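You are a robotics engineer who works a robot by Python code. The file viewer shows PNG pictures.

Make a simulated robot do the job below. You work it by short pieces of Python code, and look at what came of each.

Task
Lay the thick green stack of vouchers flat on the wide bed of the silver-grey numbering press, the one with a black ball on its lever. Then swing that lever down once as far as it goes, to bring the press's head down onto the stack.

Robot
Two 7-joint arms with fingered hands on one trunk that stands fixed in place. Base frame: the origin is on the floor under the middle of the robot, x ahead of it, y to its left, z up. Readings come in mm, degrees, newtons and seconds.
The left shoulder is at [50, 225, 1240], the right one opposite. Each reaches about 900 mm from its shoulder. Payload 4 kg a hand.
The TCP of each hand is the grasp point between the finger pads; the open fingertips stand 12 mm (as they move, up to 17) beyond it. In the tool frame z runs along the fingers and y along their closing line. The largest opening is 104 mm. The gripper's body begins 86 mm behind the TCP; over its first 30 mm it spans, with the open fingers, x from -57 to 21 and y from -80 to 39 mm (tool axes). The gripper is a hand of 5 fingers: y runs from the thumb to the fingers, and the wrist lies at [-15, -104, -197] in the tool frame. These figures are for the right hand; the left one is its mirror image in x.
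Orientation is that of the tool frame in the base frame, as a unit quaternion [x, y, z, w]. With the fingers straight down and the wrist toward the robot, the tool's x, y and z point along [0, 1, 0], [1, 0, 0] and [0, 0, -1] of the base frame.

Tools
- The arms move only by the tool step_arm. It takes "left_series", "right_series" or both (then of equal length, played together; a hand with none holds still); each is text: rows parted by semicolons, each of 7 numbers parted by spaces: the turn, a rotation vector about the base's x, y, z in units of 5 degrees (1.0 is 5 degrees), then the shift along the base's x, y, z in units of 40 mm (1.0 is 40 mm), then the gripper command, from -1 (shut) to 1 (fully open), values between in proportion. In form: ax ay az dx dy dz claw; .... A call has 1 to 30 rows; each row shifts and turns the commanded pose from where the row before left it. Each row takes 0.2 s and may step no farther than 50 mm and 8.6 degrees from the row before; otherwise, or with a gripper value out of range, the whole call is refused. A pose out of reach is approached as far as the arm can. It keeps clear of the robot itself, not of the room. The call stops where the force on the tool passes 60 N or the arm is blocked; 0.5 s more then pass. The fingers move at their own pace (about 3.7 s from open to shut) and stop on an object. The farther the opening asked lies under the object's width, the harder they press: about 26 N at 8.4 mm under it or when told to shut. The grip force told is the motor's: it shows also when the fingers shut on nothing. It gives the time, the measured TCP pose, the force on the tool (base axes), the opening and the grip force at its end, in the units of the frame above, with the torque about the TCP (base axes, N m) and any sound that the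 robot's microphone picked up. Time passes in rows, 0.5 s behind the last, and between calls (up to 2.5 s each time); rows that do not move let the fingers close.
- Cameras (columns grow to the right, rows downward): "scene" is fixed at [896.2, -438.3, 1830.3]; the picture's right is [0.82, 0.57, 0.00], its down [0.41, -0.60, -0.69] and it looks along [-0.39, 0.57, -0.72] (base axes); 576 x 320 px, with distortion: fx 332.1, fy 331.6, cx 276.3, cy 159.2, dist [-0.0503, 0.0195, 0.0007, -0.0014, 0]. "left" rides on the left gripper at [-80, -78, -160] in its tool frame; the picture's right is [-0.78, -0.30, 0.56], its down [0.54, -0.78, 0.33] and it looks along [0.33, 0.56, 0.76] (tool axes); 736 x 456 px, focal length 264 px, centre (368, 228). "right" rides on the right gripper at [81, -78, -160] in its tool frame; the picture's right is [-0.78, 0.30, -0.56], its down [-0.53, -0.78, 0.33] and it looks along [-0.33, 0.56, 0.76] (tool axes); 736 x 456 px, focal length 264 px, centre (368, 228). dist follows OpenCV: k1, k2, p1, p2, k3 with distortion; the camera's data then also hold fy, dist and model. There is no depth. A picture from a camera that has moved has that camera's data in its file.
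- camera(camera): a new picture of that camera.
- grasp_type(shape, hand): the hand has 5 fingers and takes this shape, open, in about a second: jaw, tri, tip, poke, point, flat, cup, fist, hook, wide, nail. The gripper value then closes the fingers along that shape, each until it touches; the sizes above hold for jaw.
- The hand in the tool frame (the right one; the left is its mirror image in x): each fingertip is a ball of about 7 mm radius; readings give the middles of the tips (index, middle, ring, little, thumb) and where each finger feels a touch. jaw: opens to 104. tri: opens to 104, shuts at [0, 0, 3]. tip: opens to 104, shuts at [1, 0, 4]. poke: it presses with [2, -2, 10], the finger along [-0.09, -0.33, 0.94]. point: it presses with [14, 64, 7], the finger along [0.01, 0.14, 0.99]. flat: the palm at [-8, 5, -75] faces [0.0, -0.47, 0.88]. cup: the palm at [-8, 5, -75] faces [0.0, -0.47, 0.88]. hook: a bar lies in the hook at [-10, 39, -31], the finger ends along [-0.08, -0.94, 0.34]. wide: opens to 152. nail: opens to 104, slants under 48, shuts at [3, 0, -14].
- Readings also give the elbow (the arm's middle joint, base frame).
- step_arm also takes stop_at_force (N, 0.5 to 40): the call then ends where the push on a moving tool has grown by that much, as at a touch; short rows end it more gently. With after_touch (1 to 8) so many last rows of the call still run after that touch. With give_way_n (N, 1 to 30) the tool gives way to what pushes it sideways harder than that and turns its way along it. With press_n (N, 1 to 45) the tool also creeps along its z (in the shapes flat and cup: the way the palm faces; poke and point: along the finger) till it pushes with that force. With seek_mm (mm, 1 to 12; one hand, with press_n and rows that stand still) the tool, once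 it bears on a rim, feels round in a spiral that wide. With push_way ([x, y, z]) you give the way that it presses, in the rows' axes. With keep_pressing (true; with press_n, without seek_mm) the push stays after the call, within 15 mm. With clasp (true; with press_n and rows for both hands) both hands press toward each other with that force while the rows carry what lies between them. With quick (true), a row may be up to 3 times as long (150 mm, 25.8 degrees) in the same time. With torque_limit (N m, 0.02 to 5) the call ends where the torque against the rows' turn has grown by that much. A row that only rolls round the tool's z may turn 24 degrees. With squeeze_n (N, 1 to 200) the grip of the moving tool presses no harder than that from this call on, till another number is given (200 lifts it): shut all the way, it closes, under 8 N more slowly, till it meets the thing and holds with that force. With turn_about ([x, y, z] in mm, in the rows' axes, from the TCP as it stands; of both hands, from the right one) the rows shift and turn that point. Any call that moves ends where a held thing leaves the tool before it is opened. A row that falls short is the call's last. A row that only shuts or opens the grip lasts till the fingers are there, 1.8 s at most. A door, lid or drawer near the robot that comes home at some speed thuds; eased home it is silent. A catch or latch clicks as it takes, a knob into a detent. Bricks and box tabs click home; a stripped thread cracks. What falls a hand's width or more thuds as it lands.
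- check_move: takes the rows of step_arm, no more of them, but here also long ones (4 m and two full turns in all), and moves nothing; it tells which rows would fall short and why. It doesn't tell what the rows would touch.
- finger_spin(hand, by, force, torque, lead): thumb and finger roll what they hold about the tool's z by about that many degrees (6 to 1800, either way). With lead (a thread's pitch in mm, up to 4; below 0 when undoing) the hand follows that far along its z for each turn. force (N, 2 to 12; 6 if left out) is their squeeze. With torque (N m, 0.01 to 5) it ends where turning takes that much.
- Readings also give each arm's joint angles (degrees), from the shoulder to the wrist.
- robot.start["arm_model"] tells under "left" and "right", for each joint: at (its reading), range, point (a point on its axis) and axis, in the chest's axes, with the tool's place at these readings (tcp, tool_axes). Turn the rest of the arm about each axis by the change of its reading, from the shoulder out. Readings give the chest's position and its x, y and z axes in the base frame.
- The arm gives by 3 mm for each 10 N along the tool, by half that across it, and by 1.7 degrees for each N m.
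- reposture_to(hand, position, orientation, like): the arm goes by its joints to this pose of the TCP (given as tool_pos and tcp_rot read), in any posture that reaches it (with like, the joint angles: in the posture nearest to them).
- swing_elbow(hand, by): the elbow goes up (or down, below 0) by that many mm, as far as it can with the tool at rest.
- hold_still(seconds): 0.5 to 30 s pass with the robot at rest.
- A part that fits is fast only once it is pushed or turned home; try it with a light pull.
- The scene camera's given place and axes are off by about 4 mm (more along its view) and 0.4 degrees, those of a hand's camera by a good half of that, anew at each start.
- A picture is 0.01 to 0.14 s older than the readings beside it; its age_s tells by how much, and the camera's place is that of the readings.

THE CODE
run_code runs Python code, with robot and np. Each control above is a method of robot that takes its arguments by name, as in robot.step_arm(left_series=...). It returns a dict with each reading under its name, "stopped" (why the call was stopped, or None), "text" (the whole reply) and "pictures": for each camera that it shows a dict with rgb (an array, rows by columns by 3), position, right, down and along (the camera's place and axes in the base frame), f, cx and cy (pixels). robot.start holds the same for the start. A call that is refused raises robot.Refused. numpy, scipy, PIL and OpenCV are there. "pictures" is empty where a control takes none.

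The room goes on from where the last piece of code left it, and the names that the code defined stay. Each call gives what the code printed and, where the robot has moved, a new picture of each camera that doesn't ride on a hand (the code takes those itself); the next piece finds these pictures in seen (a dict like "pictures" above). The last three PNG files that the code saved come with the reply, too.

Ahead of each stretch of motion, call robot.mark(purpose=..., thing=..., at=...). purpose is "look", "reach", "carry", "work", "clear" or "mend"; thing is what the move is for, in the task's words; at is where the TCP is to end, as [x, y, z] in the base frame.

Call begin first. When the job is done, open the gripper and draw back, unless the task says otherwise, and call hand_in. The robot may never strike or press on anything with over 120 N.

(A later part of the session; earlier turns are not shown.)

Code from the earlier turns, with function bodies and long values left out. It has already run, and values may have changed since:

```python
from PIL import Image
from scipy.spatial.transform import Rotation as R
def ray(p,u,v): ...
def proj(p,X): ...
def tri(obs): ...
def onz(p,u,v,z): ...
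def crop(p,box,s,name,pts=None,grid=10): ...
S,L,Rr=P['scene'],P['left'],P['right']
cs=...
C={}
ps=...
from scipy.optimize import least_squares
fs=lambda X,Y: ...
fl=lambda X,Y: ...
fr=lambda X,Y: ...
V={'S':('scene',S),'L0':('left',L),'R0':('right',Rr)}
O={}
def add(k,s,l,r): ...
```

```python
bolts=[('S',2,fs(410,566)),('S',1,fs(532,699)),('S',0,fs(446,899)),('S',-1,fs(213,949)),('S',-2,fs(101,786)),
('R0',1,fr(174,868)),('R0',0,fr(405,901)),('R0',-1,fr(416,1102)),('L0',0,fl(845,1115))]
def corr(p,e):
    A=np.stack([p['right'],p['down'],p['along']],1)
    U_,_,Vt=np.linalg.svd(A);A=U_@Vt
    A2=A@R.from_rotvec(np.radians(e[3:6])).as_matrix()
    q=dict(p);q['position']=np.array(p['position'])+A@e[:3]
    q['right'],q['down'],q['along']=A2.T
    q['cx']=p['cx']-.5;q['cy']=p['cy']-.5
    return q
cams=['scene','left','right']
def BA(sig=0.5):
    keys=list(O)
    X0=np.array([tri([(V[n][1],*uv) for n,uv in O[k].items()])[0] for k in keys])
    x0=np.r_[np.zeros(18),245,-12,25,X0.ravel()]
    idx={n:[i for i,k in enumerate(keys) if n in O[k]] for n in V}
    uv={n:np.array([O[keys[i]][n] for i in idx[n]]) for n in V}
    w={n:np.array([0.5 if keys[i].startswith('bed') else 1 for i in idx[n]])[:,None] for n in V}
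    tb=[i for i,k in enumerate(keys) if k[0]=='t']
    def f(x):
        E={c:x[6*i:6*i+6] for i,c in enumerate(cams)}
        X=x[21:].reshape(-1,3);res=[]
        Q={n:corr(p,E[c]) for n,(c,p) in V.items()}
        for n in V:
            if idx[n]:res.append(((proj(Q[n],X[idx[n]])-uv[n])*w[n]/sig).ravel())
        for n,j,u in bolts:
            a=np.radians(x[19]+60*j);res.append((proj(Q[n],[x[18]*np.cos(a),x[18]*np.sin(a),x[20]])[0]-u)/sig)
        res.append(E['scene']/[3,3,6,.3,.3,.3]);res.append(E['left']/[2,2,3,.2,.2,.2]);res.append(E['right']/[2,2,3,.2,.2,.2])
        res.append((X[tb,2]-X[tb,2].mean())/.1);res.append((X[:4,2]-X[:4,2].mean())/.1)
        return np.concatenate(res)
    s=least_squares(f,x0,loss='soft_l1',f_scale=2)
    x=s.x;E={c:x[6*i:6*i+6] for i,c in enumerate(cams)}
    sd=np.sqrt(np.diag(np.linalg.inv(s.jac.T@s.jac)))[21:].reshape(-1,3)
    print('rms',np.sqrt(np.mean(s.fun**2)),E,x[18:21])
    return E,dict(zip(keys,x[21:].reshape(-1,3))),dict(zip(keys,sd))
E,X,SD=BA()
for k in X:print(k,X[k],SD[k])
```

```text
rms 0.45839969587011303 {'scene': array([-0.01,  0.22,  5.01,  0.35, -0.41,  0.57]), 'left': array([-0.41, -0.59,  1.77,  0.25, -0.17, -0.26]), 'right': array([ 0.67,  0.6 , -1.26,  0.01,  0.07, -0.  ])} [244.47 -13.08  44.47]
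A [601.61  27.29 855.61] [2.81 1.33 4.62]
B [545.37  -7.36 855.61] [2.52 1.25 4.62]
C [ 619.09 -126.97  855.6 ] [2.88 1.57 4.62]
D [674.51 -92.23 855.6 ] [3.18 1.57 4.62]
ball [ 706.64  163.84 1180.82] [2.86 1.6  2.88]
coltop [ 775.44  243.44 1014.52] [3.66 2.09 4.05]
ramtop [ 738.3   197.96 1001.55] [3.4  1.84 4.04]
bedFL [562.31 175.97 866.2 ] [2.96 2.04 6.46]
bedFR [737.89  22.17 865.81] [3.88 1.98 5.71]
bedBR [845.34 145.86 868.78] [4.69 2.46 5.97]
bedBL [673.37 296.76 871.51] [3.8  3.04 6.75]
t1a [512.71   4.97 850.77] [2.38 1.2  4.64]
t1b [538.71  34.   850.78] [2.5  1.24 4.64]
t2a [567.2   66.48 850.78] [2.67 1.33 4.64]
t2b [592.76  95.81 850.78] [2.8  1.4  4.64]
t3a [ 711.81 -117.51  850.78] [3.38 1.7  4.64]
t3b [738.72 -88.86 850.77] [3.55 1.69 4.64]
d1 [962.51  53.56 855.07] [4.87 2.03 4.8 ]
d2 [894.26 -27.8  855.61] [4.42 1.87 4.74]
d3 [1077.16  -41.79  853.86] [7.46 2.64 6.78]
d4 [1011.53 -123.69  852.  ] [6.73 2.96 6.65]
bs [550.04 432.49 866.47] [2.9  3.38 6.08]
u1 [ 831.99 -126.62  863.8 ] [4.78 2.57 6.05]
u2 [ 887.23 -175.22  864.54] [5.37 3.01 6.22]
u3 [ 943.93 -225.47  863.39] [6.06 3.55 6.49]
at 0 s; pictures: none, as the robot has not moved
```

```python
Q={n:corr(p,E[c]) for n,(c,p) in V.items()}
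print('black lever end',tri([(Q['S'],292,96),(Q['L0'],447,370)]))
print('teal base',onz(Q['S'],265,112,865),onz(Q['S'],304,107,865),[onz(Q['S'],294,87,z) for z in (1100,1200,1250)])
print('edge',onz(Q['L0'],708.5,158.5,851),onz(Q['L0'],686,235,851),onz(Q['L0'],*fl(741,1100),851))
def Rdown(h,tx=0,ty=0):
    h=np.radians(h);y=np.array([np.cos(h),np.sin(h),0]);z=np.array([0,0,-1.]);x=np.cross(y,z)
    return R.from_matrix(np.stack([x,y,z],1))*R.from_euler('xy',[tx,ty],degrees=True)
def rows_from(poses,p0,r0):
    out=[]
    for p,r,g in poses:
        rv=np.degrees((r*r0.inv()).as_rotvec())/5;d=(np.array(p)-p0)/40
        out.append(' '.join('%.4f'%v for v in [*rv,*d,g]));p0=np.array(p,float);r0=r
    return '; '.join(out)
def ease(n):
    t=np.arange(1,n+1)/n;return t*t*(3-2*t)
def line(p0,r0,g0,p1,r1,g1,n,s=None):
    s=ease(n) if s is None else s
    rv=(r1*r0.inv()).as_rotvec()
    return [(np.array(p0)+(np.array(p1)-p0)*t,R.from_rotvec(rv*t)*r0,g0+(g1-g0)*t) for t in s]
st=robot.start
pc=np.array(st['left_tool_pos'],float);rc=R.from_quat(st['left_tcp_rot'])
way=[([592,-20,970],Rdown(31.6),.6),([592,-20,868],Rdown(31.6),.6),([592,-20,910],Rdown(31.6),.6),([630,160,910],Rdown(48.6),.6),([697,234,885],Rdown(48.6),.6)]
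for i in range(1,6):
    print(robot.check_move(left_series=rows_from(way[:i],pc,rc))['text'])
crop(S,(230,0,350,130),8,'a.png')
crop(S,(70,0,240,150),7,'b.png')
```

```text
black lever end (array([ 387.76,  388.24, 1145.4 ]), [1.9, 1.9])
teal base [144.12 551.61 865.  ] [276.34 685.51 865.  ] [array([ 329.6 ,  499.71, 1100.  ]), array([ 407.33,  370.98, 1200.  ]), array([ 446.19,  306.61, 1250.  ])]
edge [ 635.63 -120.64  851.  ] [517.1  -17.17 851.  ] [332.45 145.35 851.  ]
left hand would fall short: row 1 (row 1: joint 1, 2 at its end (1 is at the shoulder); short by 212.0 mm and 9.0 degrees; another posture of the arm reaches the last pose)
left fingertips at the last pose, as now bent (base frame): [[645.0, 5.0, 967.0], [637.0, 20.0, 966.0], [629.0, 35.0, 970.0], [618.0, 46.0, 989.0], [542.0, -51.0, 968.0]]
left hand would fall short: row 1, 2 (row 1: joint 1, 2 at its end (1 is at the shoulder); short by 212.0 mm and 9.0 degrees; another posture of the arm reaches the last pose)
left fingertips at the last pose, as now bent (base frame): [[645.0, 5.0, 865.0], [637.0, 20.0, 864.0], [629.0, 35.0, 868.0], [618.0, 46.0, 887.0], [542.0, -51.0, 866.0]]
left hand would fall short: row 1, 2, 3 (row 1: joint 1, 2 at its end (1 is at the shoulder); short by 212.0 mm and 9.0 degrees; another posture of the arm reaches the last pose)
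left fingertips at the last pose, as now bent (base frame): [[645.0, 5.0, 907.0], [637.0, 20.0, 906.0], [629.0, 35.0, 910.0], [618.0, 46.0, 929.0], [542.0, -51.0, 908.0]]
left hand would fall short: row 1, 2, 3, 4 (row 1: joint 1, 2 at its end (1 is at the shoulder); short by 212.0 mm and 9.0 degrees; another posture of the arm reaches the last pose)
left fingertips at the last pose, as now bent (base frame): [[673.0, 199.0, 907.0], [661.0, 211.0, 906.0], [649.0, 223.0, 910.0], [636.0, 231.0, 929.0], [591.0, 116.0, 908.0]]
left hand would fall short: row 1, 2, 3, 4, 5 (row 1: joint 1, 2 at its end (1 is at the shoulder); short by 212.0 mm and 9.0 degrees; another posture of the arm reaches the last pose)
left fingertips at the last pose, as now bent (base frame): [[740.0, 273.0, 882.0], [728.0, 285.0, 881.0], [716.0, 297.0, 885.0], [703.0, 305.0, 904.0], [658.0, 190.0, 883.0]]
at 0 s; pictures: scene, a.png, b.png
```

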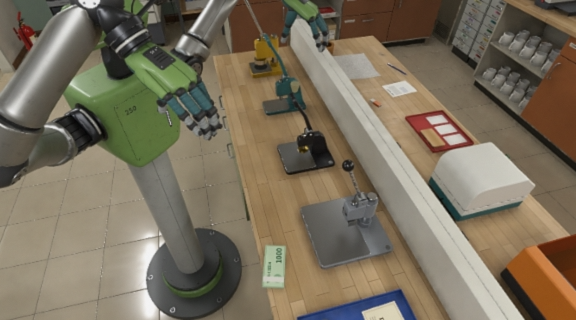

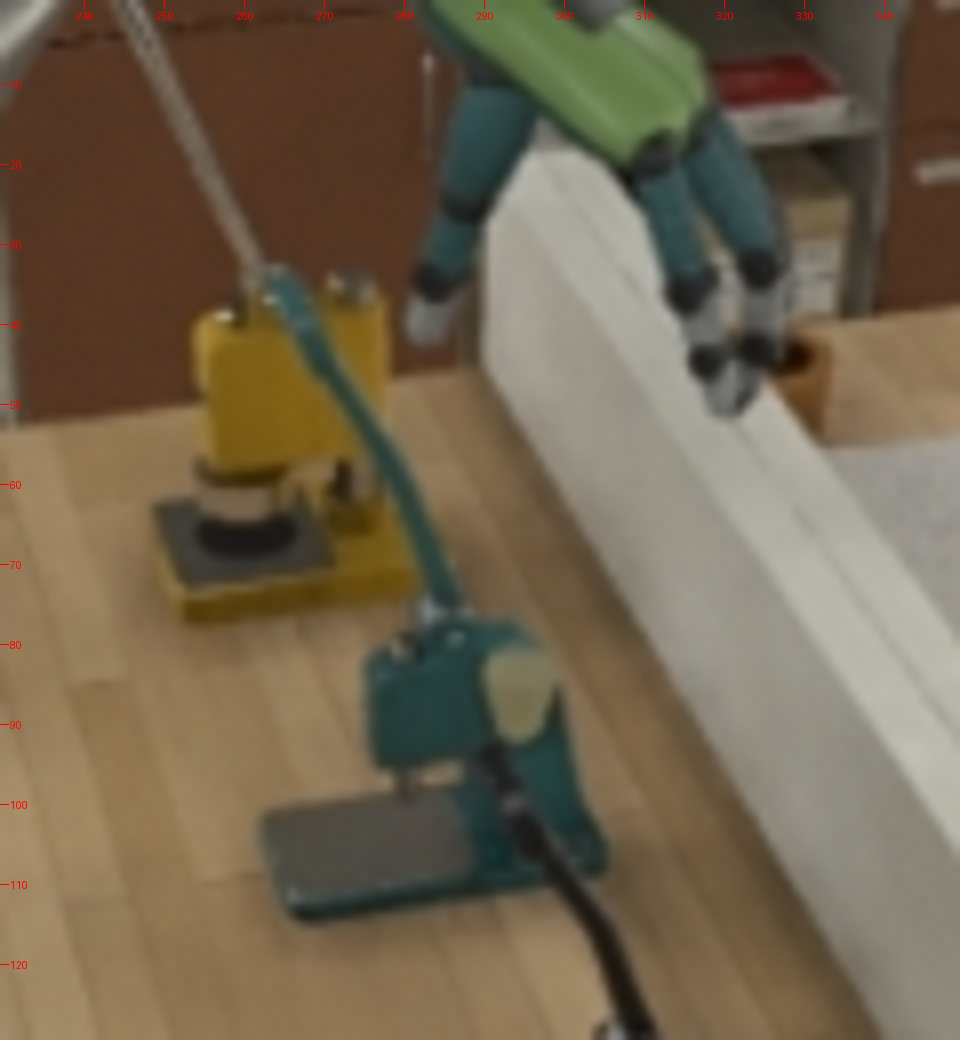

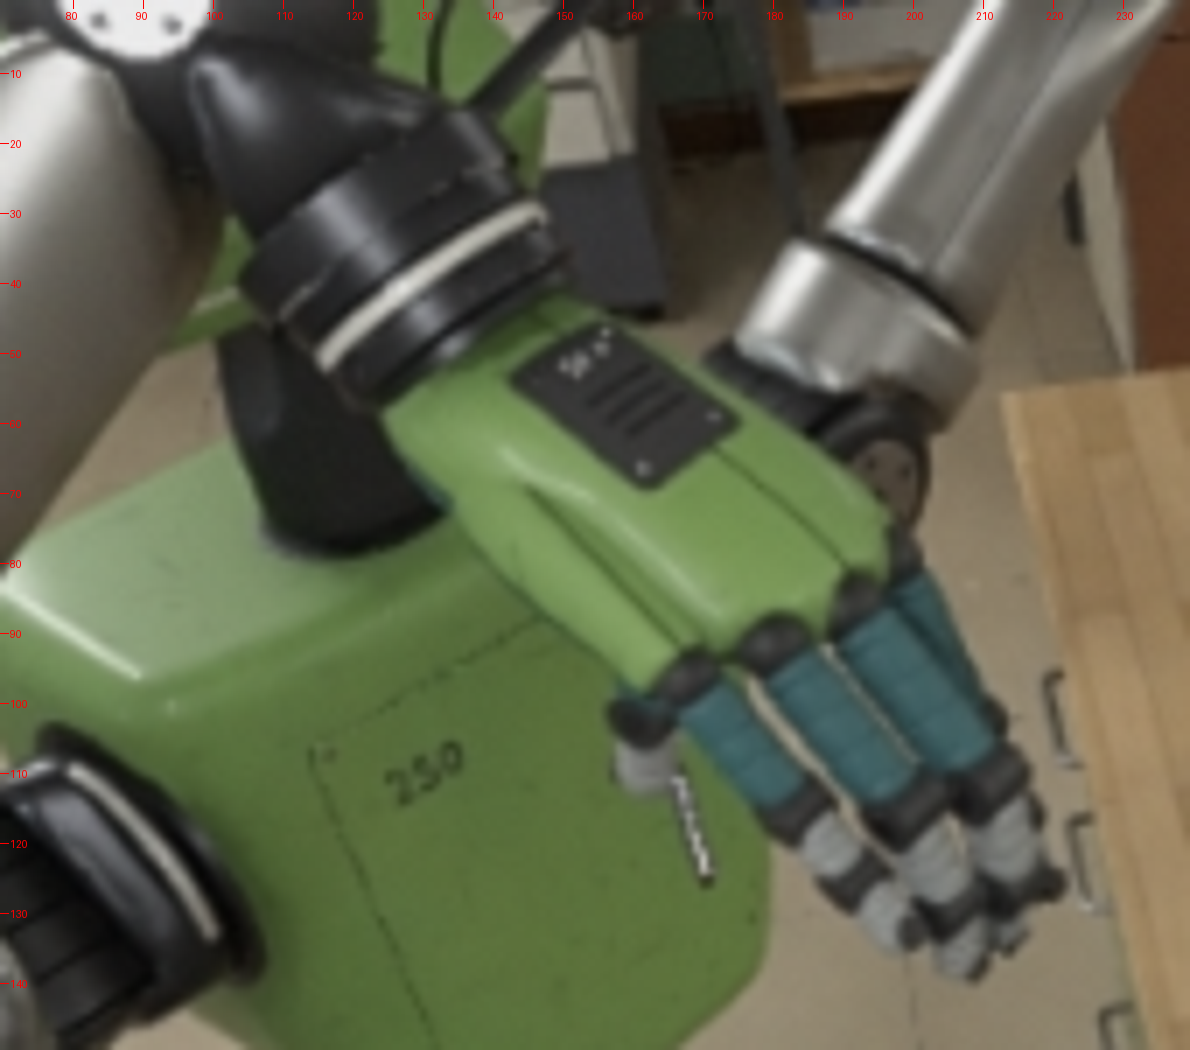

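```python
def onplane(p,u,v,P0,n):
    o,d=ray(p,u,v);return o+d*((np.array(P0)-o)@n)/(d@n)
a=onz(Q['S'],262.5,101.5,865);b=onz(Q['S'],266,112,865);c=onz(Q['S'],304,107,865)
d=(c-b)/np.linalg.norm(c-b);n=np.array([-d[1],d[0],0])
teal_end=onplane(Q['S'],263,33,(a+b)/2,n);teal_h=onplane(Q['S'],285,76,(a+b)/2,n)
print(a,b,c,teal_end,teal_h)
a=onz(Q['S'],249,62,880);b=onz(Q['S'],252,73,880)
print('yellow',a,b,onplane(Q['S'],245,0,(a+b)/2,n))
CH=np.array([0.4,0,1240.5])
def FK(side,q):
    m=robot.start['arm_model'][side]
    Rm=np.eye(3);t=np.zeros(3);pts=[]
    for i in range(7):
        p=np.array(m['point'][i]);ax=np.array(m['axis'][i]);ax=ax/np.linalg.norm(ax)
        pts.append(Rm@p+t+CH)
        Ri=R.from_rotvec(ax*np.radians(q[i]-m['at'][i])).as_matrix()
        t=Rm@(p-Ri@p)+t;Rm=Rm@Ri
    return Rm@np.array(m['tcp'])+t+CH,R.from_matrix(Rm@np.array(m['tool_axes']).T),np.array(pts)
def IK(side,p,r,q0,wq=0.002):
    m=robot.start['arm_model'][side];rg=np.array(m['range'])
    def f(q):
        pp,rr,_=FK(side,q);return np.r_[pp-p,np.degrees((rr*r.inv()).as_rotvec())*3,(q-q0)*wq]
    s=least_squares(f,np.clip(q0,rg[:,0]+1,rg[:,1]-1),bounds=(rg[:,0],rg[:,1]))
    return s.x,np.linalg.norm(s.fun[:6])
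rng=np.random.default_rng(0)
rg=np.array(robot.start['arm_model']['left']['range'])
for tgt,h in [([592,-20,970],31.6),([697,234,885],48.6)]:
    sols=[]
    for i in range(25):
        q,e=IK('left',np.array(tgt,float),Rdown(h),rng.uniform(rg[:,0],rg[:,1]))
        if e<1:sols.append(q)
    for q in sorted(sols,key=lambda q:q[2]):print(q,FK('left',q)[2][3])
    print()
```

```text
[ 85.76 612.11 865.  ] [148.03 554.19 865.  ] [276.34 685.51 865.  ] [ 123.01  589.41 1230.53] [ 187.05  654.95 1019.78]
yellow [-182.99  855.1   880.  ] [-98.9  772.22 880.  ] [-142.51  812.05 1239.44]
[ 120.66  -14.95 -147.     83.43   98.75  -52.04  120.43] [ 347.42  124.12 1397.09]
[ 118.44  -11.86 -143.06   83.45  -85.84   56.    -59.  ] [ 357.02  141.23 1388.44]
[ 114.87   -7.65 -137.19   83.45  -92.1    61.8   -58.88] [ 369.63  164.86 1372.39]
[ 112.85   -5.6  -134.04   83.43   84.77  -64.83  120.89] [ 375.51  176.48 1362.45]
[  99.22    3.76 -114.54   83.45 -112.83   81.8   -63.5 ] [ 397.67  229.72 1288.5 ]
[  98.44    4.11 -113.48   83.45 -113.75   82.63  -63.86] [ 398.21  231.69 1284.09]
[ 81.99   7.79 -91.76  83.43  47.09 -97.47 106.41] [ 396.43  252.58 1191.29]
[  74.75    7.42  -82.31   83.45 -142.03  102.62  -79.26] [ 388.47  250.52 1151.2 ]
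[  56.96    1.03  -58.39   83.43   10.81 -110.92   81.76] [ 349.79  214.23 1058.37]
[  41.12  -14.23  -33.88   83.44  -22.81 -108.46   57.28] [284.28 128.14 997.93]
[  38.53  -18.3   -28.97   83.44  -29.62 -106.23   52.53] [269.23 105.87 993.84]
[  36.04  -23.    -23.66   83.44  -36.76 -103.2    47.74] [253.    80.84 993.33]
[  36.04  -23.    -23.66   83.44  -36.76 -103.2    47.74] [253.    80.84 993.33]

[  96.98   17.37 -135.92   66.41   74.05  -59.76  110.47] [ 387.88  316.11 1267.38]
[  96.13   18.17 -133.85   66.41   72.48  -60.92  110.08] [ 387.04  320.37 1262.77]
[  95.22   18.97 -131.69   66.43 -109.15   62.11  -70.35] [ 386.11  324.59 1257.89]
[  90.42   22.29 -121.09   66.43 -116.76   67.56  -72.9 ] [ 380.86  341.84 1232.64]
[  89.92   22.56 -120.05   66.41   62.53  -68.05  106.81] [ 380.3   343.21 1230.07]
[  85.8    24.39 -111.72   66.41   56.81  -71.88  104.42] [ 375.47  352.56 1209.26]
[ 75.44  26.36 -91.97  66.41  43.52 -79.67  97.73] [ 362.41  362.46 1158.81]
[ 64.85  25.01 -71.96  66.41  29.53 -85.75  89.48] [ 347.49  355.72 1107.95]
[  60.79   23.52  -63.94   66.43 -156.46   87.65  -94.29] [ 341.14  348.16 1088.11]
[ 47.83  12.59 -33.28  66.41  -2.22 -90.88  68.58] [ 316.62  290.56 1021.98]
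[ 43.65   3.81 -17.16  66.41 -17.37 -89.13  58.46] [ 305.62  242.35 1000.75]
[  42.71  -13.6    10.97   66.42  136.61   79.75 -137.51] [ 296.21  146.41 1003.18]
[ 46.22 -23.    28.05  66.42 -57.25 -71.6   35.53] [ 297.89   96.89 1027.76]
at 0 s; pictures: none, as the robot has not moved
```

```python
pc=np.array(st['right_tool_pos'],float);rc=R.from_quat(st['right_tcp_rot']);gc=1.0
print(Rdown(0,0,10).apply([-15,-104,-197]),Rdown(0,-3,0).apply([-15,-104,-197]),Rdown(0,-3,0).apply([0,-40,0]))
ram=X['ramtop'][:2]
for ty in (4,7,10):
  for th in (48.6,58,66,74):
    d=82
    p=np.r_[ram-d*np.array([np.cos(np.radians(th)),np.sin(np.radians(th))]),885]
    r=Rdown(th-90,-3,ty);rg_=Rdown(31.6,-3,ty)
    w=p+r.apply([-15,-104,-197])
    way=[([629,-80,960],rg_,.6),([629,-80,868],rg_,.6),([629,-70,905],rg_,.6),(p+[-30,-50,15],r,.6),(p,r,.6)]
    print(ty,th,round(np.linalg.norm(w-[50.4,-225,1240.5])),robot.check_move(right_series=rows_from(way,pc,rc))['text'].split('\n')[0])
crop(L,(610,190,690,240),14,'a.png')
```

```text
[-104.    -48.98  191.4 ] [-114.17  -15.    191.29] [-39.95   0.    -2.09]
4 48.6 693 right hand would fall short: row 5 (row 5: joint 2 at its end (1 is at the shoulder); short by 27.0 mm and 0.0 degrees; no clear posture reaches the last pose from here; it does with the tool turned by [22.0, -20.0, 2.0] degrees about the base axes)
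4 58 681 right hand would fall short: row 5 (row 5: joint 2 at its end (1 is at the shoulder); short by 10.0 mm and 0.0 degrees; no clear posture reaches the last pose from here; it does with the tool turned by [25.0, -16.0, 2.0] degrees about the base axes)
4 66 673 every row is in reach
4 74 670 every row is in reach
7 48.6 684 right hand would fall short: row 5 (row 5: joint 2 at its end (1 is at the shoulder); short by 18.0 mm and 0.0 degrees; no clear posture reaches the last pose from here; it does with the tool turned by [30.0, 2.0, 4.0] degrees about the base axes)
7 58 672 every row is in reach
7 66 666 every row is in reach
7 74 663 every row is in reach
10 48.6 675 right hand would fall short: row 5 (row 5: joint 2 at its end (1 is at the shoulder); short by 9.0 mm and 0.0 degrees; no clear posture reaches the last pose from here; it does with the tool turned by [30.0, 1.0, 5.0] degrees about the base axes)
10 58 664 every row is in reach
10 66 658 every row is in reach
10 74 657 every row is in reach
at 0 s; pictures: scene, a.png
```

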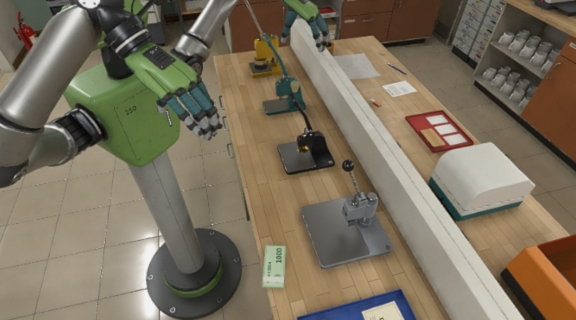

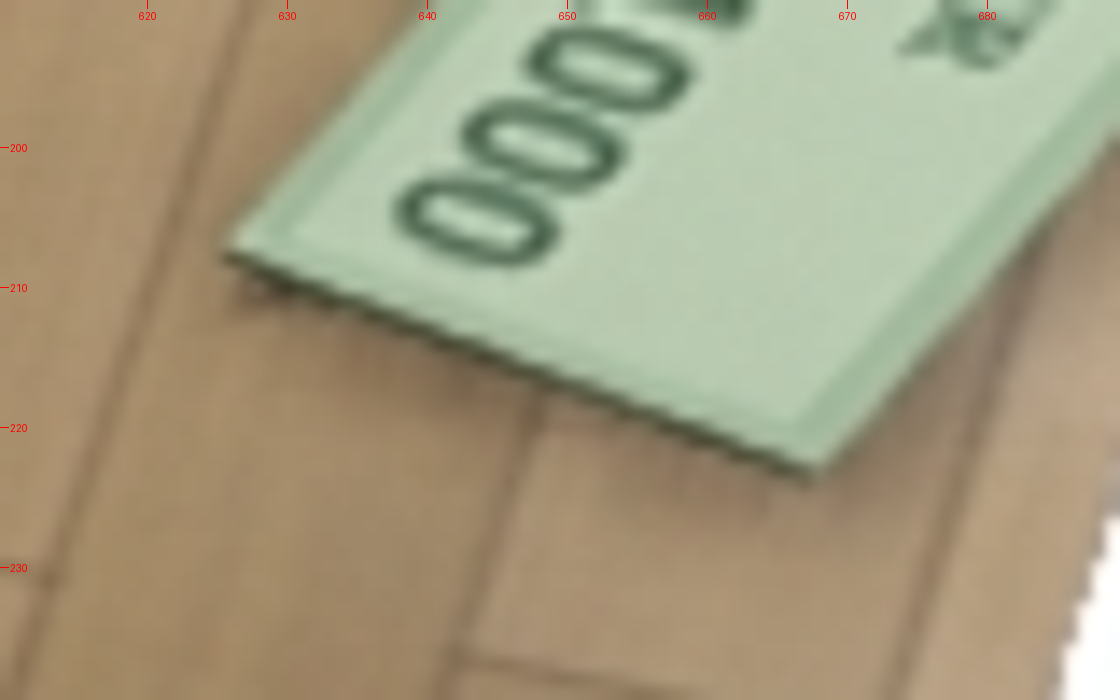

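```python
def show(r):
    for k in ['stopped','time','right_tool_pos','right_tcp_rot','right_force','right_torque','right_finger_gap','right_finger_force','right_fingertips','right_joint angles','right_elbow']:
        print(k,r.get(k))
    for l in r['text'].split('\n'):
        if not l.startswith(('left_','chest','time')) and l.split(':')[0] not in ['right_tool_pos','right_tcp_rot','right_force','right_torque','right_finger_gap','right_finger_force','right_fingertips','right_joint angles','right_elbow']:print('>',l)
def go(poses,**kw):
    global pc,rc,gc,last
    last=robot.step_arm(right_series=rows_from(poses,pc,rc),**kw)
    pc,rc,gc=np.array(poses[-1][0],float),poses[-1][1],poses[-1][2]
    if last['stopped']:
        pc=np.array(last['right_tool_pos'],float);rc=R.from_quat(last['right_tcp_rot'])
    show(last);return last
def snap(c,name=None,s=2):
    p=robot.camera(camera=c)['pictures'][c]
    if name:Image.fromarray(p['rgb']).resize((p['rgb'].shape[1]*s,p['rgb'].shape[0]*s),Image.LANCZOS).save(name)
    return p
tgt=np.array([606,-92,1050.])
robot.mark(purpose='reach',thing='thick green stack of vouchers',at=[629,-80,868])
go(line(pc,rc,gc,tgt,Rdown(31.6,-3,7),0.62,16))
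R1=snap('right','r1.png');L1=snap('left','l1.png')
```

```text
stopped None
time 3.7
right_tool_pos [607.1, -90.4, 1049.6]
right_tcp_rot [0.489, 0.87, 0.053, -0.043]
right_force [0.0, -0.9, -0.4]
right_torque [0.0, 0.0, -0.01]
right_finger_gap 85.8
right_finger_force 0.1
right_fingertips [[6.2, 49.3, 4.2], [-11.8, 48.7, 4.0], [-27.2, 49.7, -0.3], [-43.6, 49.3, -14.5], [-0.1, -50.3, 3.4]]
right_joint angles [85.6, 41.6, -84.1, 96.9, -104.8, 54.5, -150.3]
right_elbow [324.3, -443.2, 1220.9]
> right_shape: jaw
> right joints allow a turn about the tool's z of: [190.0, -10.0]
at 4 s; pictures: scene, r1.png, l1.png
```

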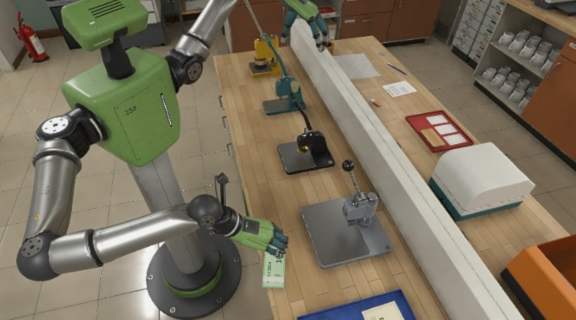

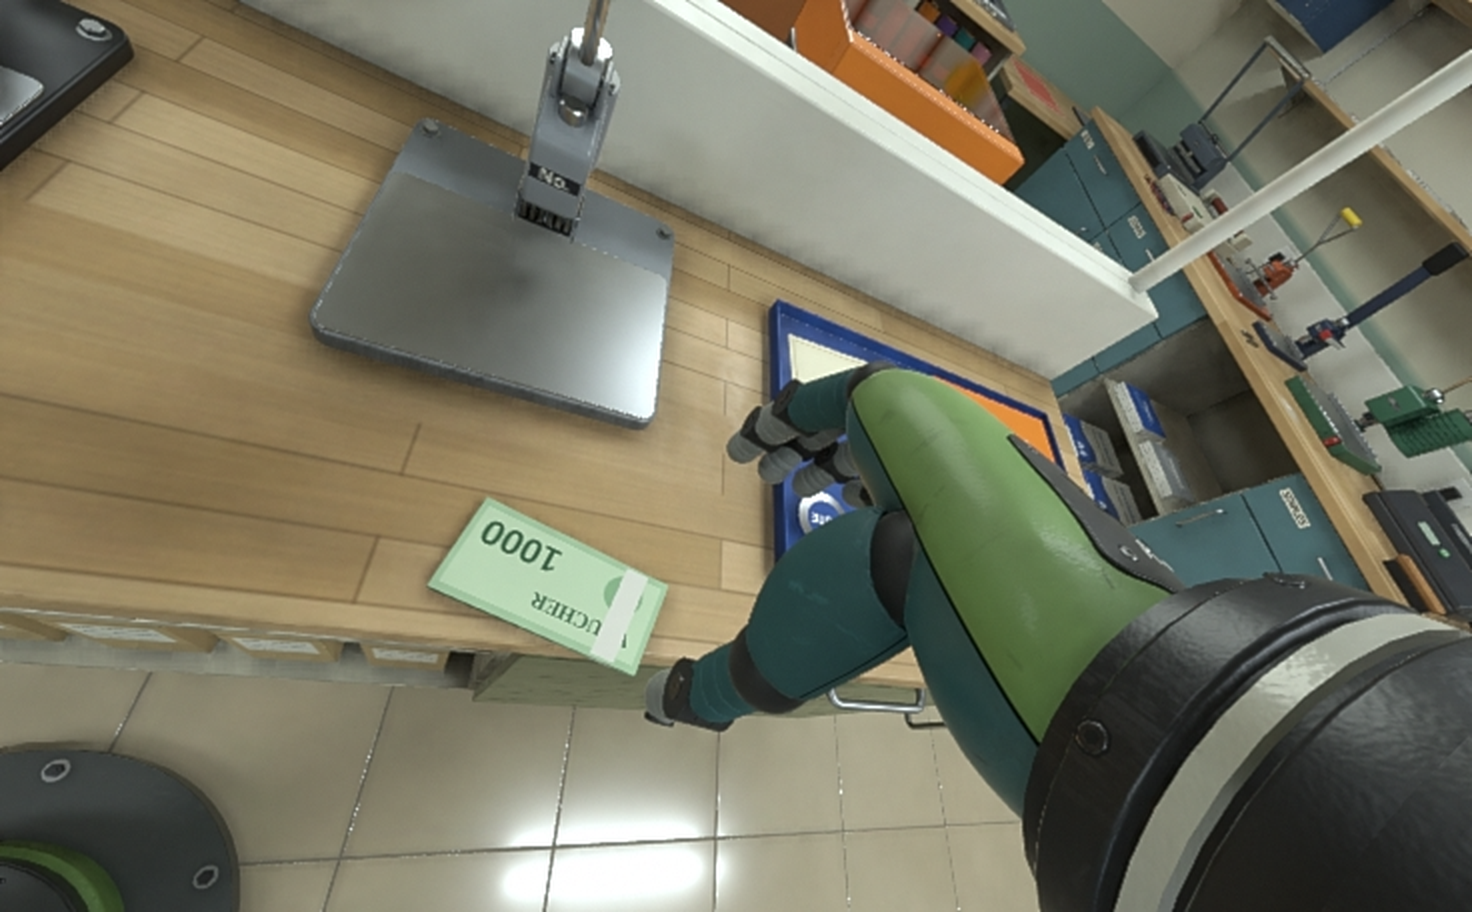

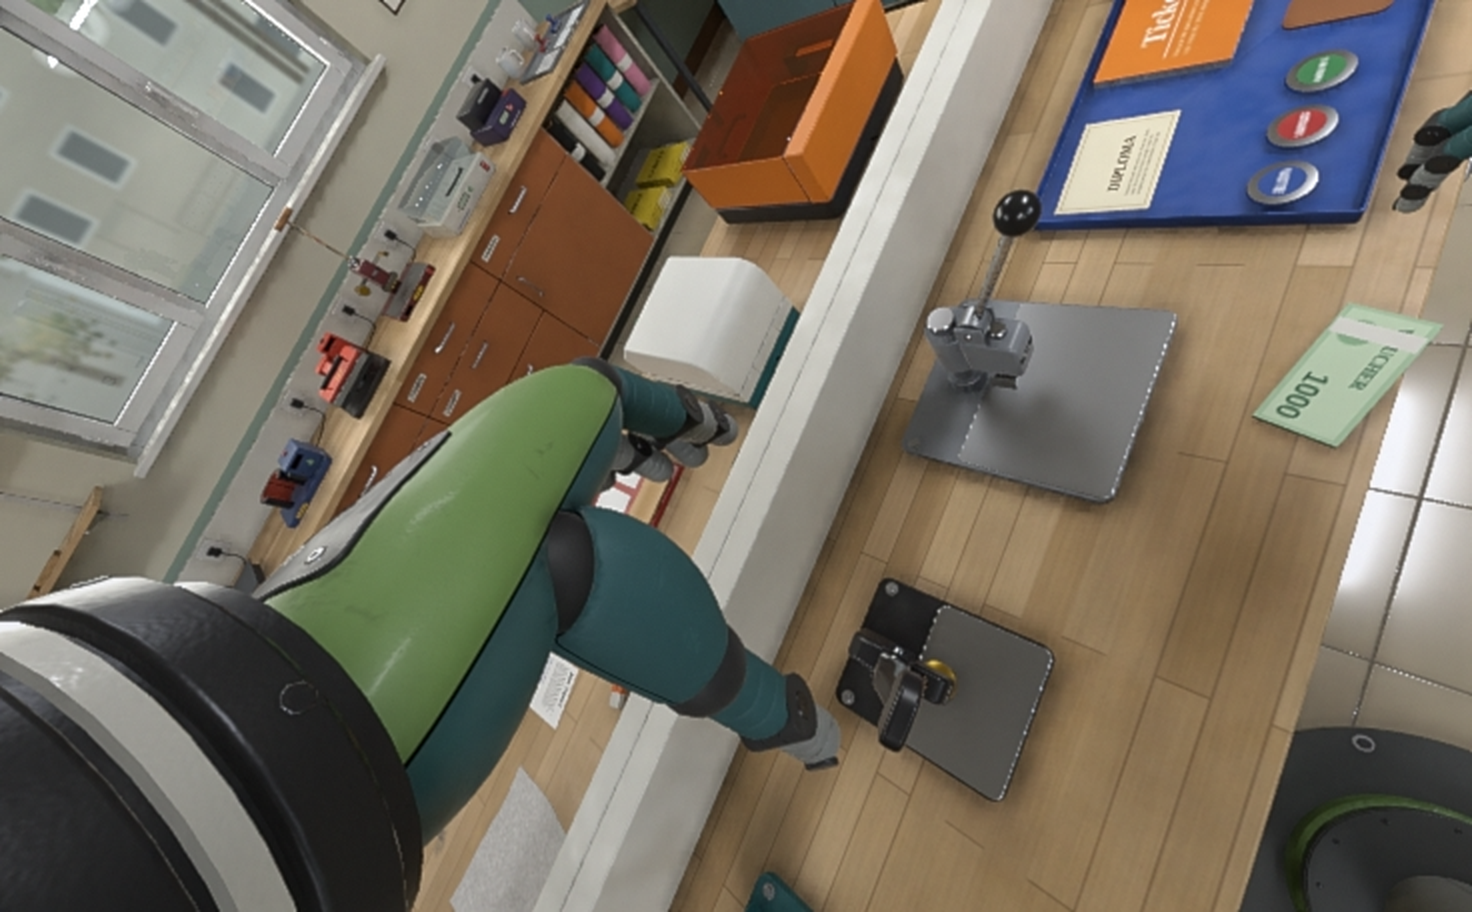

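```python
V['R1']=('right',R1)
q=corr(R1,E['right'])
for k in X:print(k,proj(q,X[k])[0],end='; ')
crop(q,(165,200,375,345),7,'a.png')
crop(q,(145,0,350,225),6,'b.png')
crop(q,(245,0,325,130),10,'c.png')
```

```text
A [243.82 248.63]; B [213.64 293.47]; C [318.48 338.39]; D [334.94 293.17]; ball [ 335.76 -153.11]; coltop [294.9   21.31]; ramtop [287.57  53.93]; bedFL [153.28 163.87]; bedFR [326.59 211.72]; bedBR [333.72 139.79]; bedBL [198.35  84.61]; t1a [177.98 301.37]; t1b [190.1  268.83]; t2a [201.51 237.05]; t2b [210.51 211.67]; t3a [360.81 294.27]; t3b [361.97 270.48]; d1 [394.57 166.54]; d2 [398.11 206.39]; d3 [445.37 185.68]; d4 [452.91 223.21]; bs [48.89 16.99]; u1 [412.51 259.81]; u2 [444.05 266.92]; u3 [472.24 273.85];
at 4 s; pictures: a.png, b.png, c.png
```

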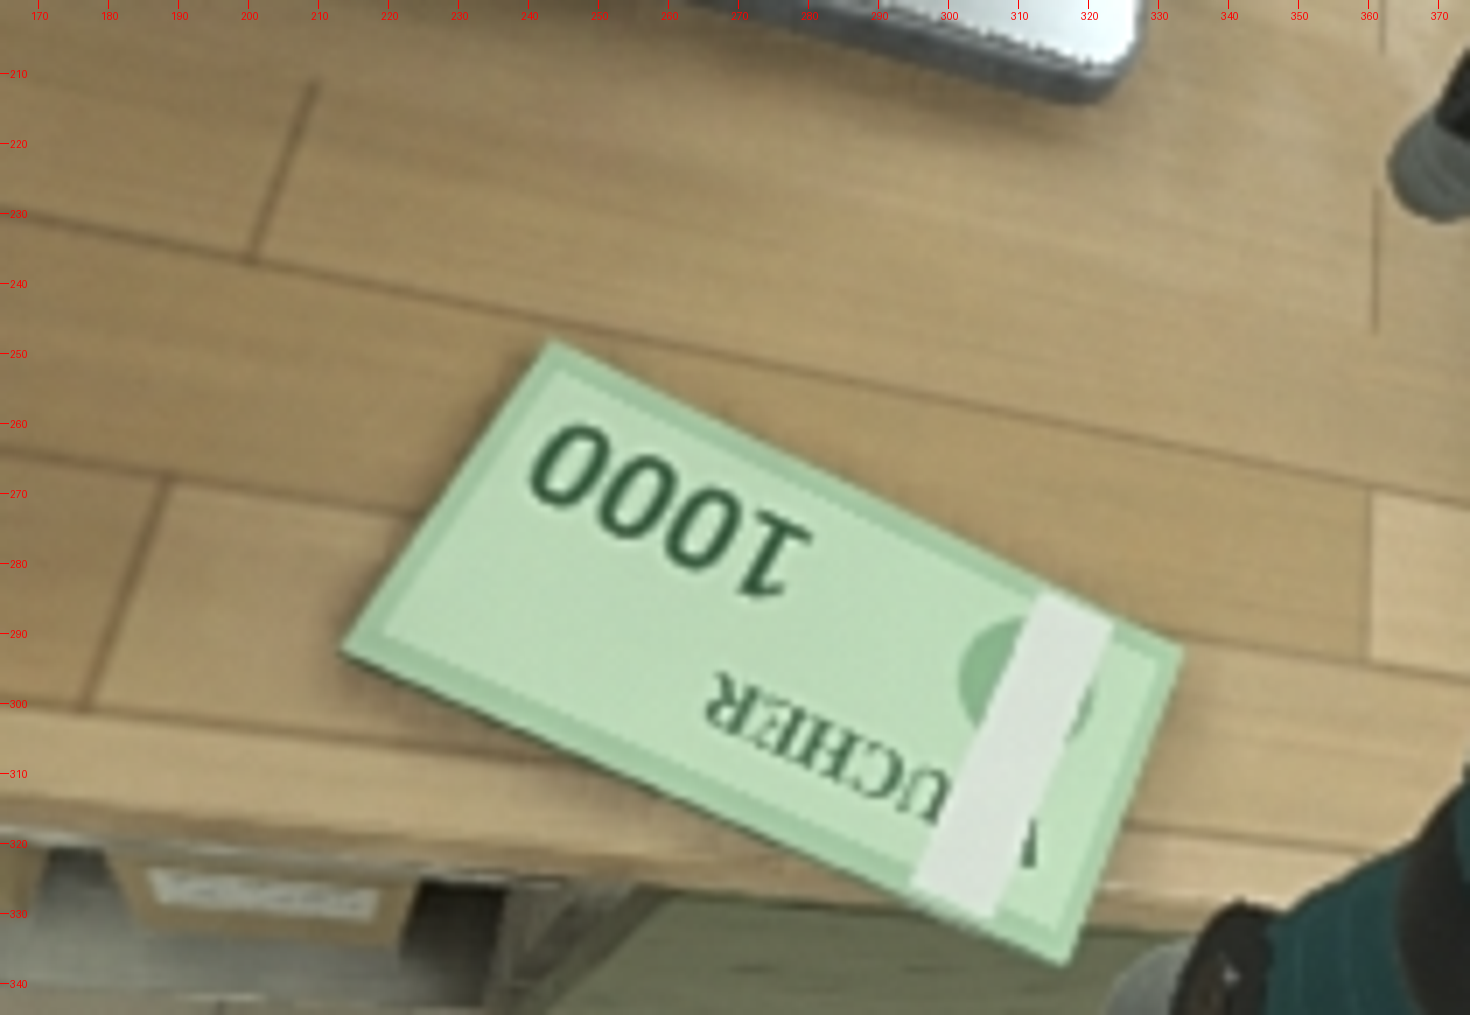

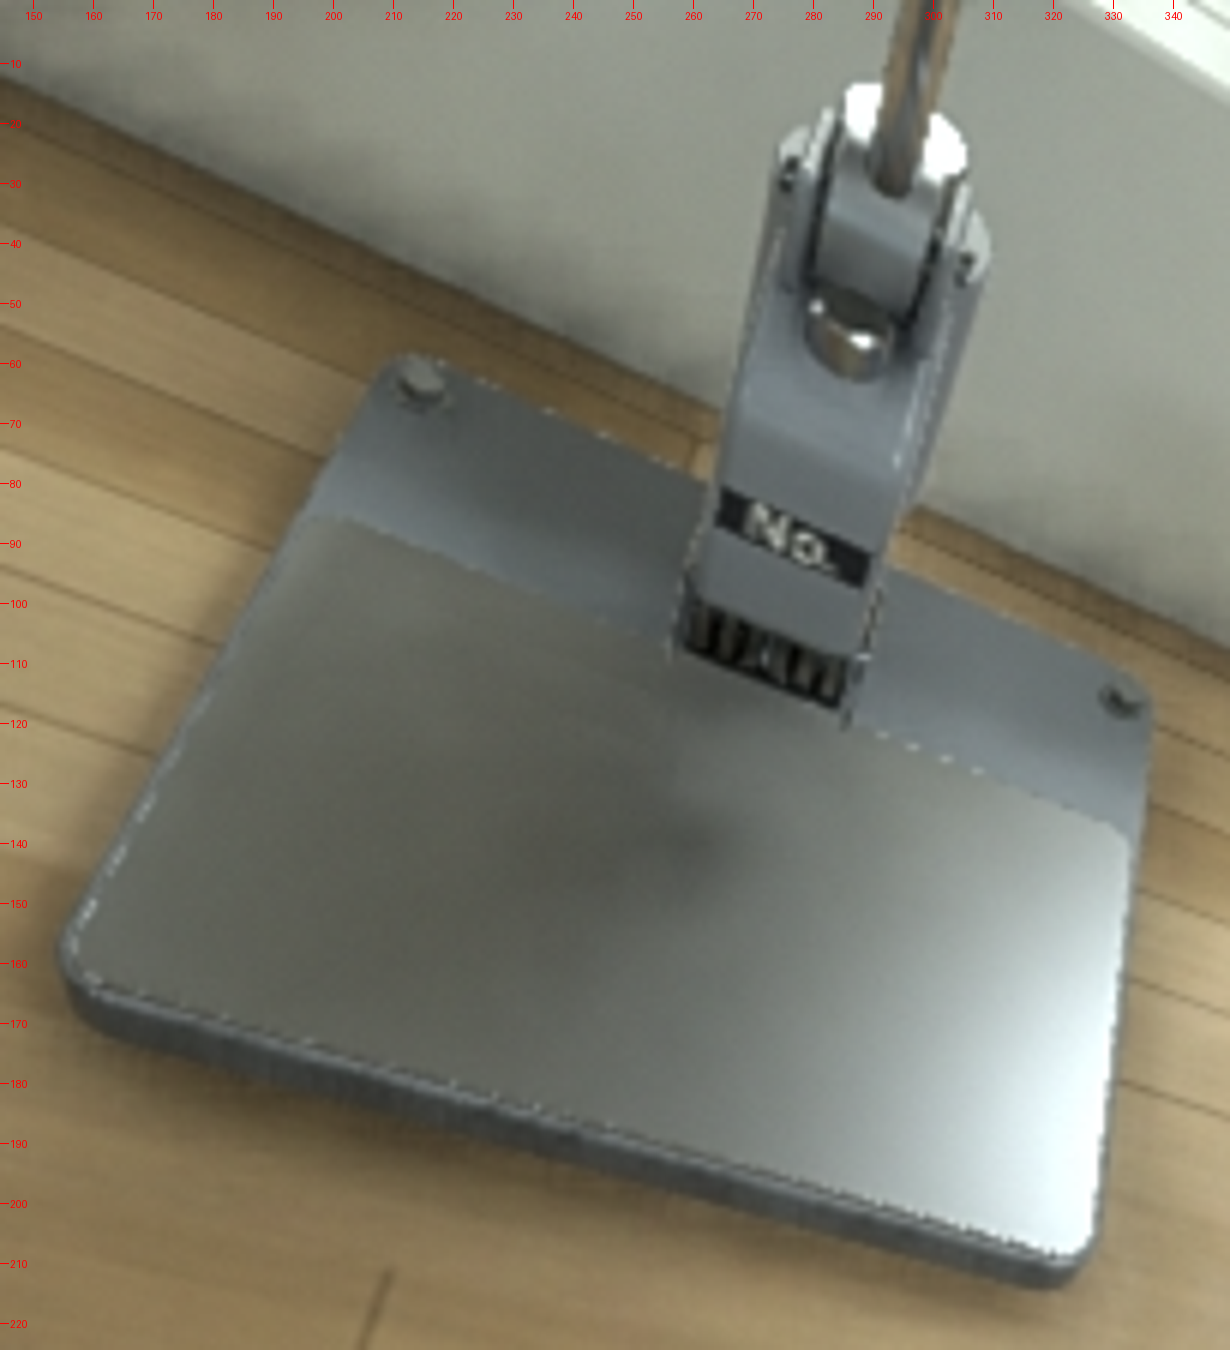

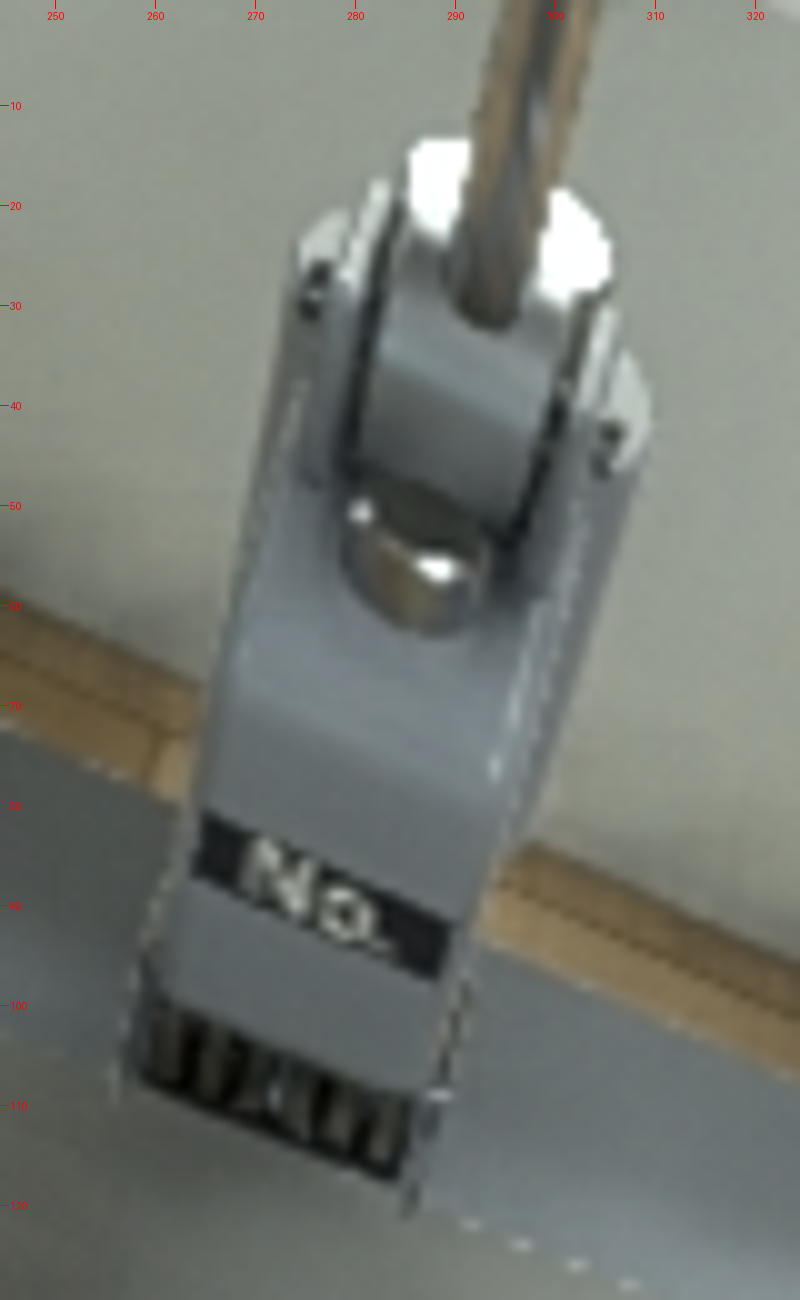

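```python
for k,uv in {'A':(243,247.7),'B':(213,292.2),'C':(317,337.2),'D':(333.8,292.4),'t1a':(176.8,301.2),'t1b':(188.6,267.8),'t2a':(200.4,237),'t2b':(209.3,211.2),'t3a':(359.9,294),'t3b':(360.1,269.2),'ramtop':(286.8,52.3),'coltop':(295,21.3),'bedFL':(153.5,162.7),'bedFR':(326,210.5),'bedBR':(332.7,138.3),'bedBL':(197.7,83.5),'bs':(46,14),'d1':(393.7,165.7)}.items():O[k]['R1']=uv
O['pinL']={'L0':(483.3,167.7),'R0':(173.3,127.8),'R1':(276,28.3)}
O['pinR']={'R0':(194.3,129.5),'R1':(305.3,44.2),'S':(363,203.3)}
O['dieFL']={'L0':(507.7,194.2),'R0':(174,167.3),'R1':(256,110)}
O['dieFR']={'S':(347.8,226),'R0':(195,167.8),'R1':(285.2,121.2)}
O['screwL']={'L0':(456.3,220.7),'R0':(126,134),'R1':(214.8,62.5)}
O['screwR']={'S':(387.3,246.7),'R0':(223,142.5),'R1':(331.5,115)}
O['label']={'S':(344.3,211),'L0':(512.7,174.7),'R0':(186,159.3),'R1':(276.7,89)}
O.pop('bs')
E,X,SD=BA()
Q={n:corr(p,E[c]) for n,(c,p) in V.items()}
for k in X:print(k,X[k],SD[k])
for a,b in ['AB','BC','CD','DA',('bedFL','bedFR'),('bedBL','bedBR'),('screwL','screwR'),('bedBL','bedFL'),('pinL','pinR'),('dieFL','dieFR')]:
    d=X[a]-X[b];print(a,b,np.linalg.norm(d),np.degrees(np.arctan2(d[1],d[0])))
crop(R1,(310,170,470,380),6,'a.png')
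```

```text
rms 0.5102664415560977 {'scene': array([ 0.15,  1.04,  4.65,  0.5 , -0.48,  0.54]), 'left': array([-0.81,  0.26,  0.18,  0.15, -0.17, -0.3 ]), 'right': array([ 1.53,  1.56, -3.25,  0.04,  0.01, -0.  ])} [243.27 -12.98  53.3 ]
A [599.94  27.78 857.13] [1.32 1.15 2.19]
B [543.96  -6.91 857.13] [1.25 1.06 2.19]
C [ 617.25 -126.03  857.13] [1.43 1.24 2.19]
D [672.63 -91.48 857.13] [1.51 1.3  2.19]
ball [ 705.26  164.33 1181.64] [1.41 1.33 2.  ]
coltop [ 774.53  243.74 1015.35] [1.49 1.58 1.9 ]
ramtop [ 736.3   198.36 1003.96] [1.44 1.47 1.93]
bedFL [561.2  176.19 868.08] [1.45 1.83 3.31]
bedFR [736.15  22.98 867.91] [2.14 1.66 3.38]
bedBR [842.79 146.99 871.38] [2.56 2.14 3.41]
bedBL [671.29 296.94 874.04] [1.84 2.4  3.23]
t1a [510.74   5.04 851.84] [1.21 1.02 2.11]
t1b [536.74  34.65 851.85] [1.22 1.06 2.11]
t2a [565.14  66.59 851.85] [1.25 1.13 2.11]
t2b [590.72  96.25 851.85] [1.28 1.18 2.11]
t3a [ 710.03 -117.04  851.84] [1.56 1.37 2.11]
t3b [736.59 -87.45 851.84] [1.63 1.42 2.11]
d1 [960.47  54.75 856.42] [2.07 1.82 2.42]
d2 [892.53 -26.96 856.66] [1.95 1.72 2.69]
d3 [1077.01  -41.19  853.17] [4.89 2.52 5.16]
d4 [1011.27 -123.33  851.39] [4.3  2.75 4.96]
u1 [ 831.14 -126.37  863.68] [2.88 2.37 4.34]
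u2 [ 886.64 -175.05  864.21] [3.28 2.72 4.48]
u3 [ 943.64 -225.4   862.84] [3.77 3.14 4.71]
pinL [ 736.42  227.69 1014.38] [1.48 1.53 1.93]
pinR [ 765.83  202.96 1013.37] [1.73 1.89 2.09]
dieFL [711.21 203.55 906.06] [1.54 1.54 2.28]
dieFR [743.96 174.13 907.32] [1.7  1.84 2.56]
screwL [717.77 338.67 876.14] [1.64 1.91 2.34]
screwR [877.82 199.1  872.81] [2.05 2.08 2.66]
label [719.83 180.63 964.34] [1.42 1.44 2.02]
A B 65.85654949117767 31.783865330201323
B C 139.86403189158526 121.603736391036
C D 65.26601284564524 -148.04404590767717
D A 139.67111537197852 -58.63888621090641
bedFL bedFR 232.5556717651589 138.79131949744854
bedBL bedBR 227.82946990178485 138.83607659825208
screwL screwR 212.38075204476263 138.90830124374187
bedBL bedFL 163.51253378964864 47.64287100962288
pinL pinR 38.442830370058445 139.94524400862295
dieFL dieFR 44.047447803851675 138.0588520842193
at 4 s; pictures: a.png
```

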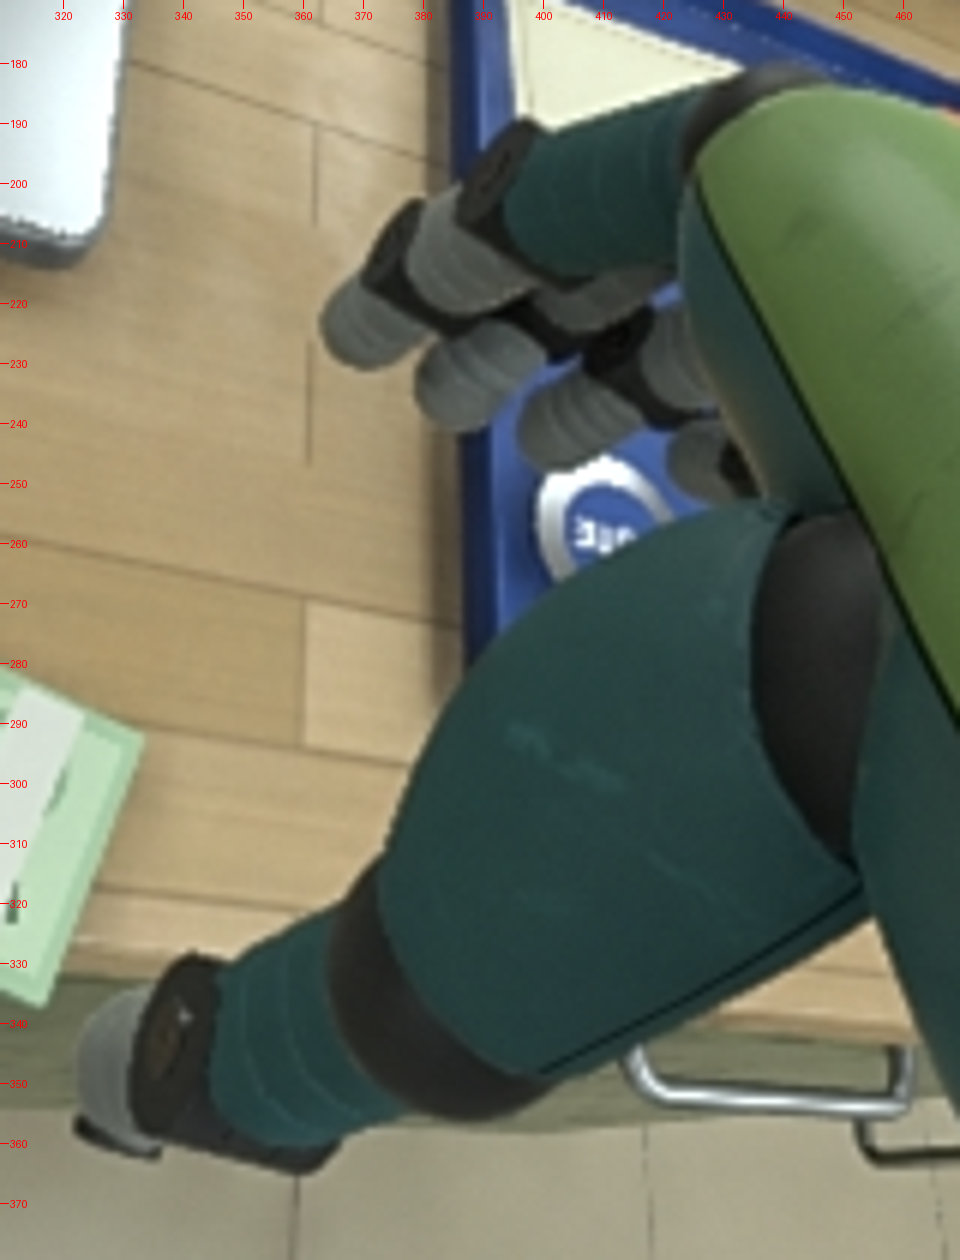

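```python
cen=np.mean([X[k] for k in 'ABCD'],0)
al=(X['A']+X['B']-X['C']-X['D']);al/=np.linalg.norm(al)
g=cen-34*al;print(cen,al,g)
e1,e2=onz(Q['L0'],708.5,158.5,852),onz(Q['L0'],686,235,852)
en=np.cross([0,0,1],e1-e2);en/=np.linalg.norm(en)
Rg=Rdown(31.5,-2,4)
print('thumb vs edge',(g+Rg.apply([0,-40,3.4])-e1)@en,'centre',(cen-e1)@en)
go(line(pc,rc,gc,np.r_[g[:2],876],Rg,0.55,9))
R2=snap('right','r1.png')
q=corr(R2,E['right'])
crop(q,(150,150,480,400),4,'a.png',pts=[X[k] for k in ['A','B','C','D','t1a','t1b','t2a','t2b','t3a','t3b']],grid=20)
```

```text
[608.45 -49.16 857.13] [-0.52  0.85  0.  ] [626.2  -78.15 857.13]
thumb vs edge -11.410199293916486 centre 36.72767546414053
stopped None
time 6.0
right_tool_pos [628.1, -76.5, 877.5]
right_tcp_rot [0.488, 0.872, 0.034, -0.02]
right_force [-0.5, 0.5, 0.2]
right_torque [0.02, -0.02, 0.0]
right_finger_gap 81.3
right_finger_force 0.1
right_fingertips [[6.1, 46.4, 4.3], [-10.7, 48.0, 4.0], [-28.0, 47.9, 0.0], [-43.6, 49.3, -14.5], [0.0, -48.6, 3.6]]
right_joint angles [72.1, 33.8, -91.6, 84.7, -120.0, 40.2, -148.7]
right_elbow [336.8, -403.0, 1147.0]
> right_shape: jaw
> right joints allow a turn about the tool's z of: [150.0, -10.0]
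at 6 s; pictures: scene, r1.png, a.png
```

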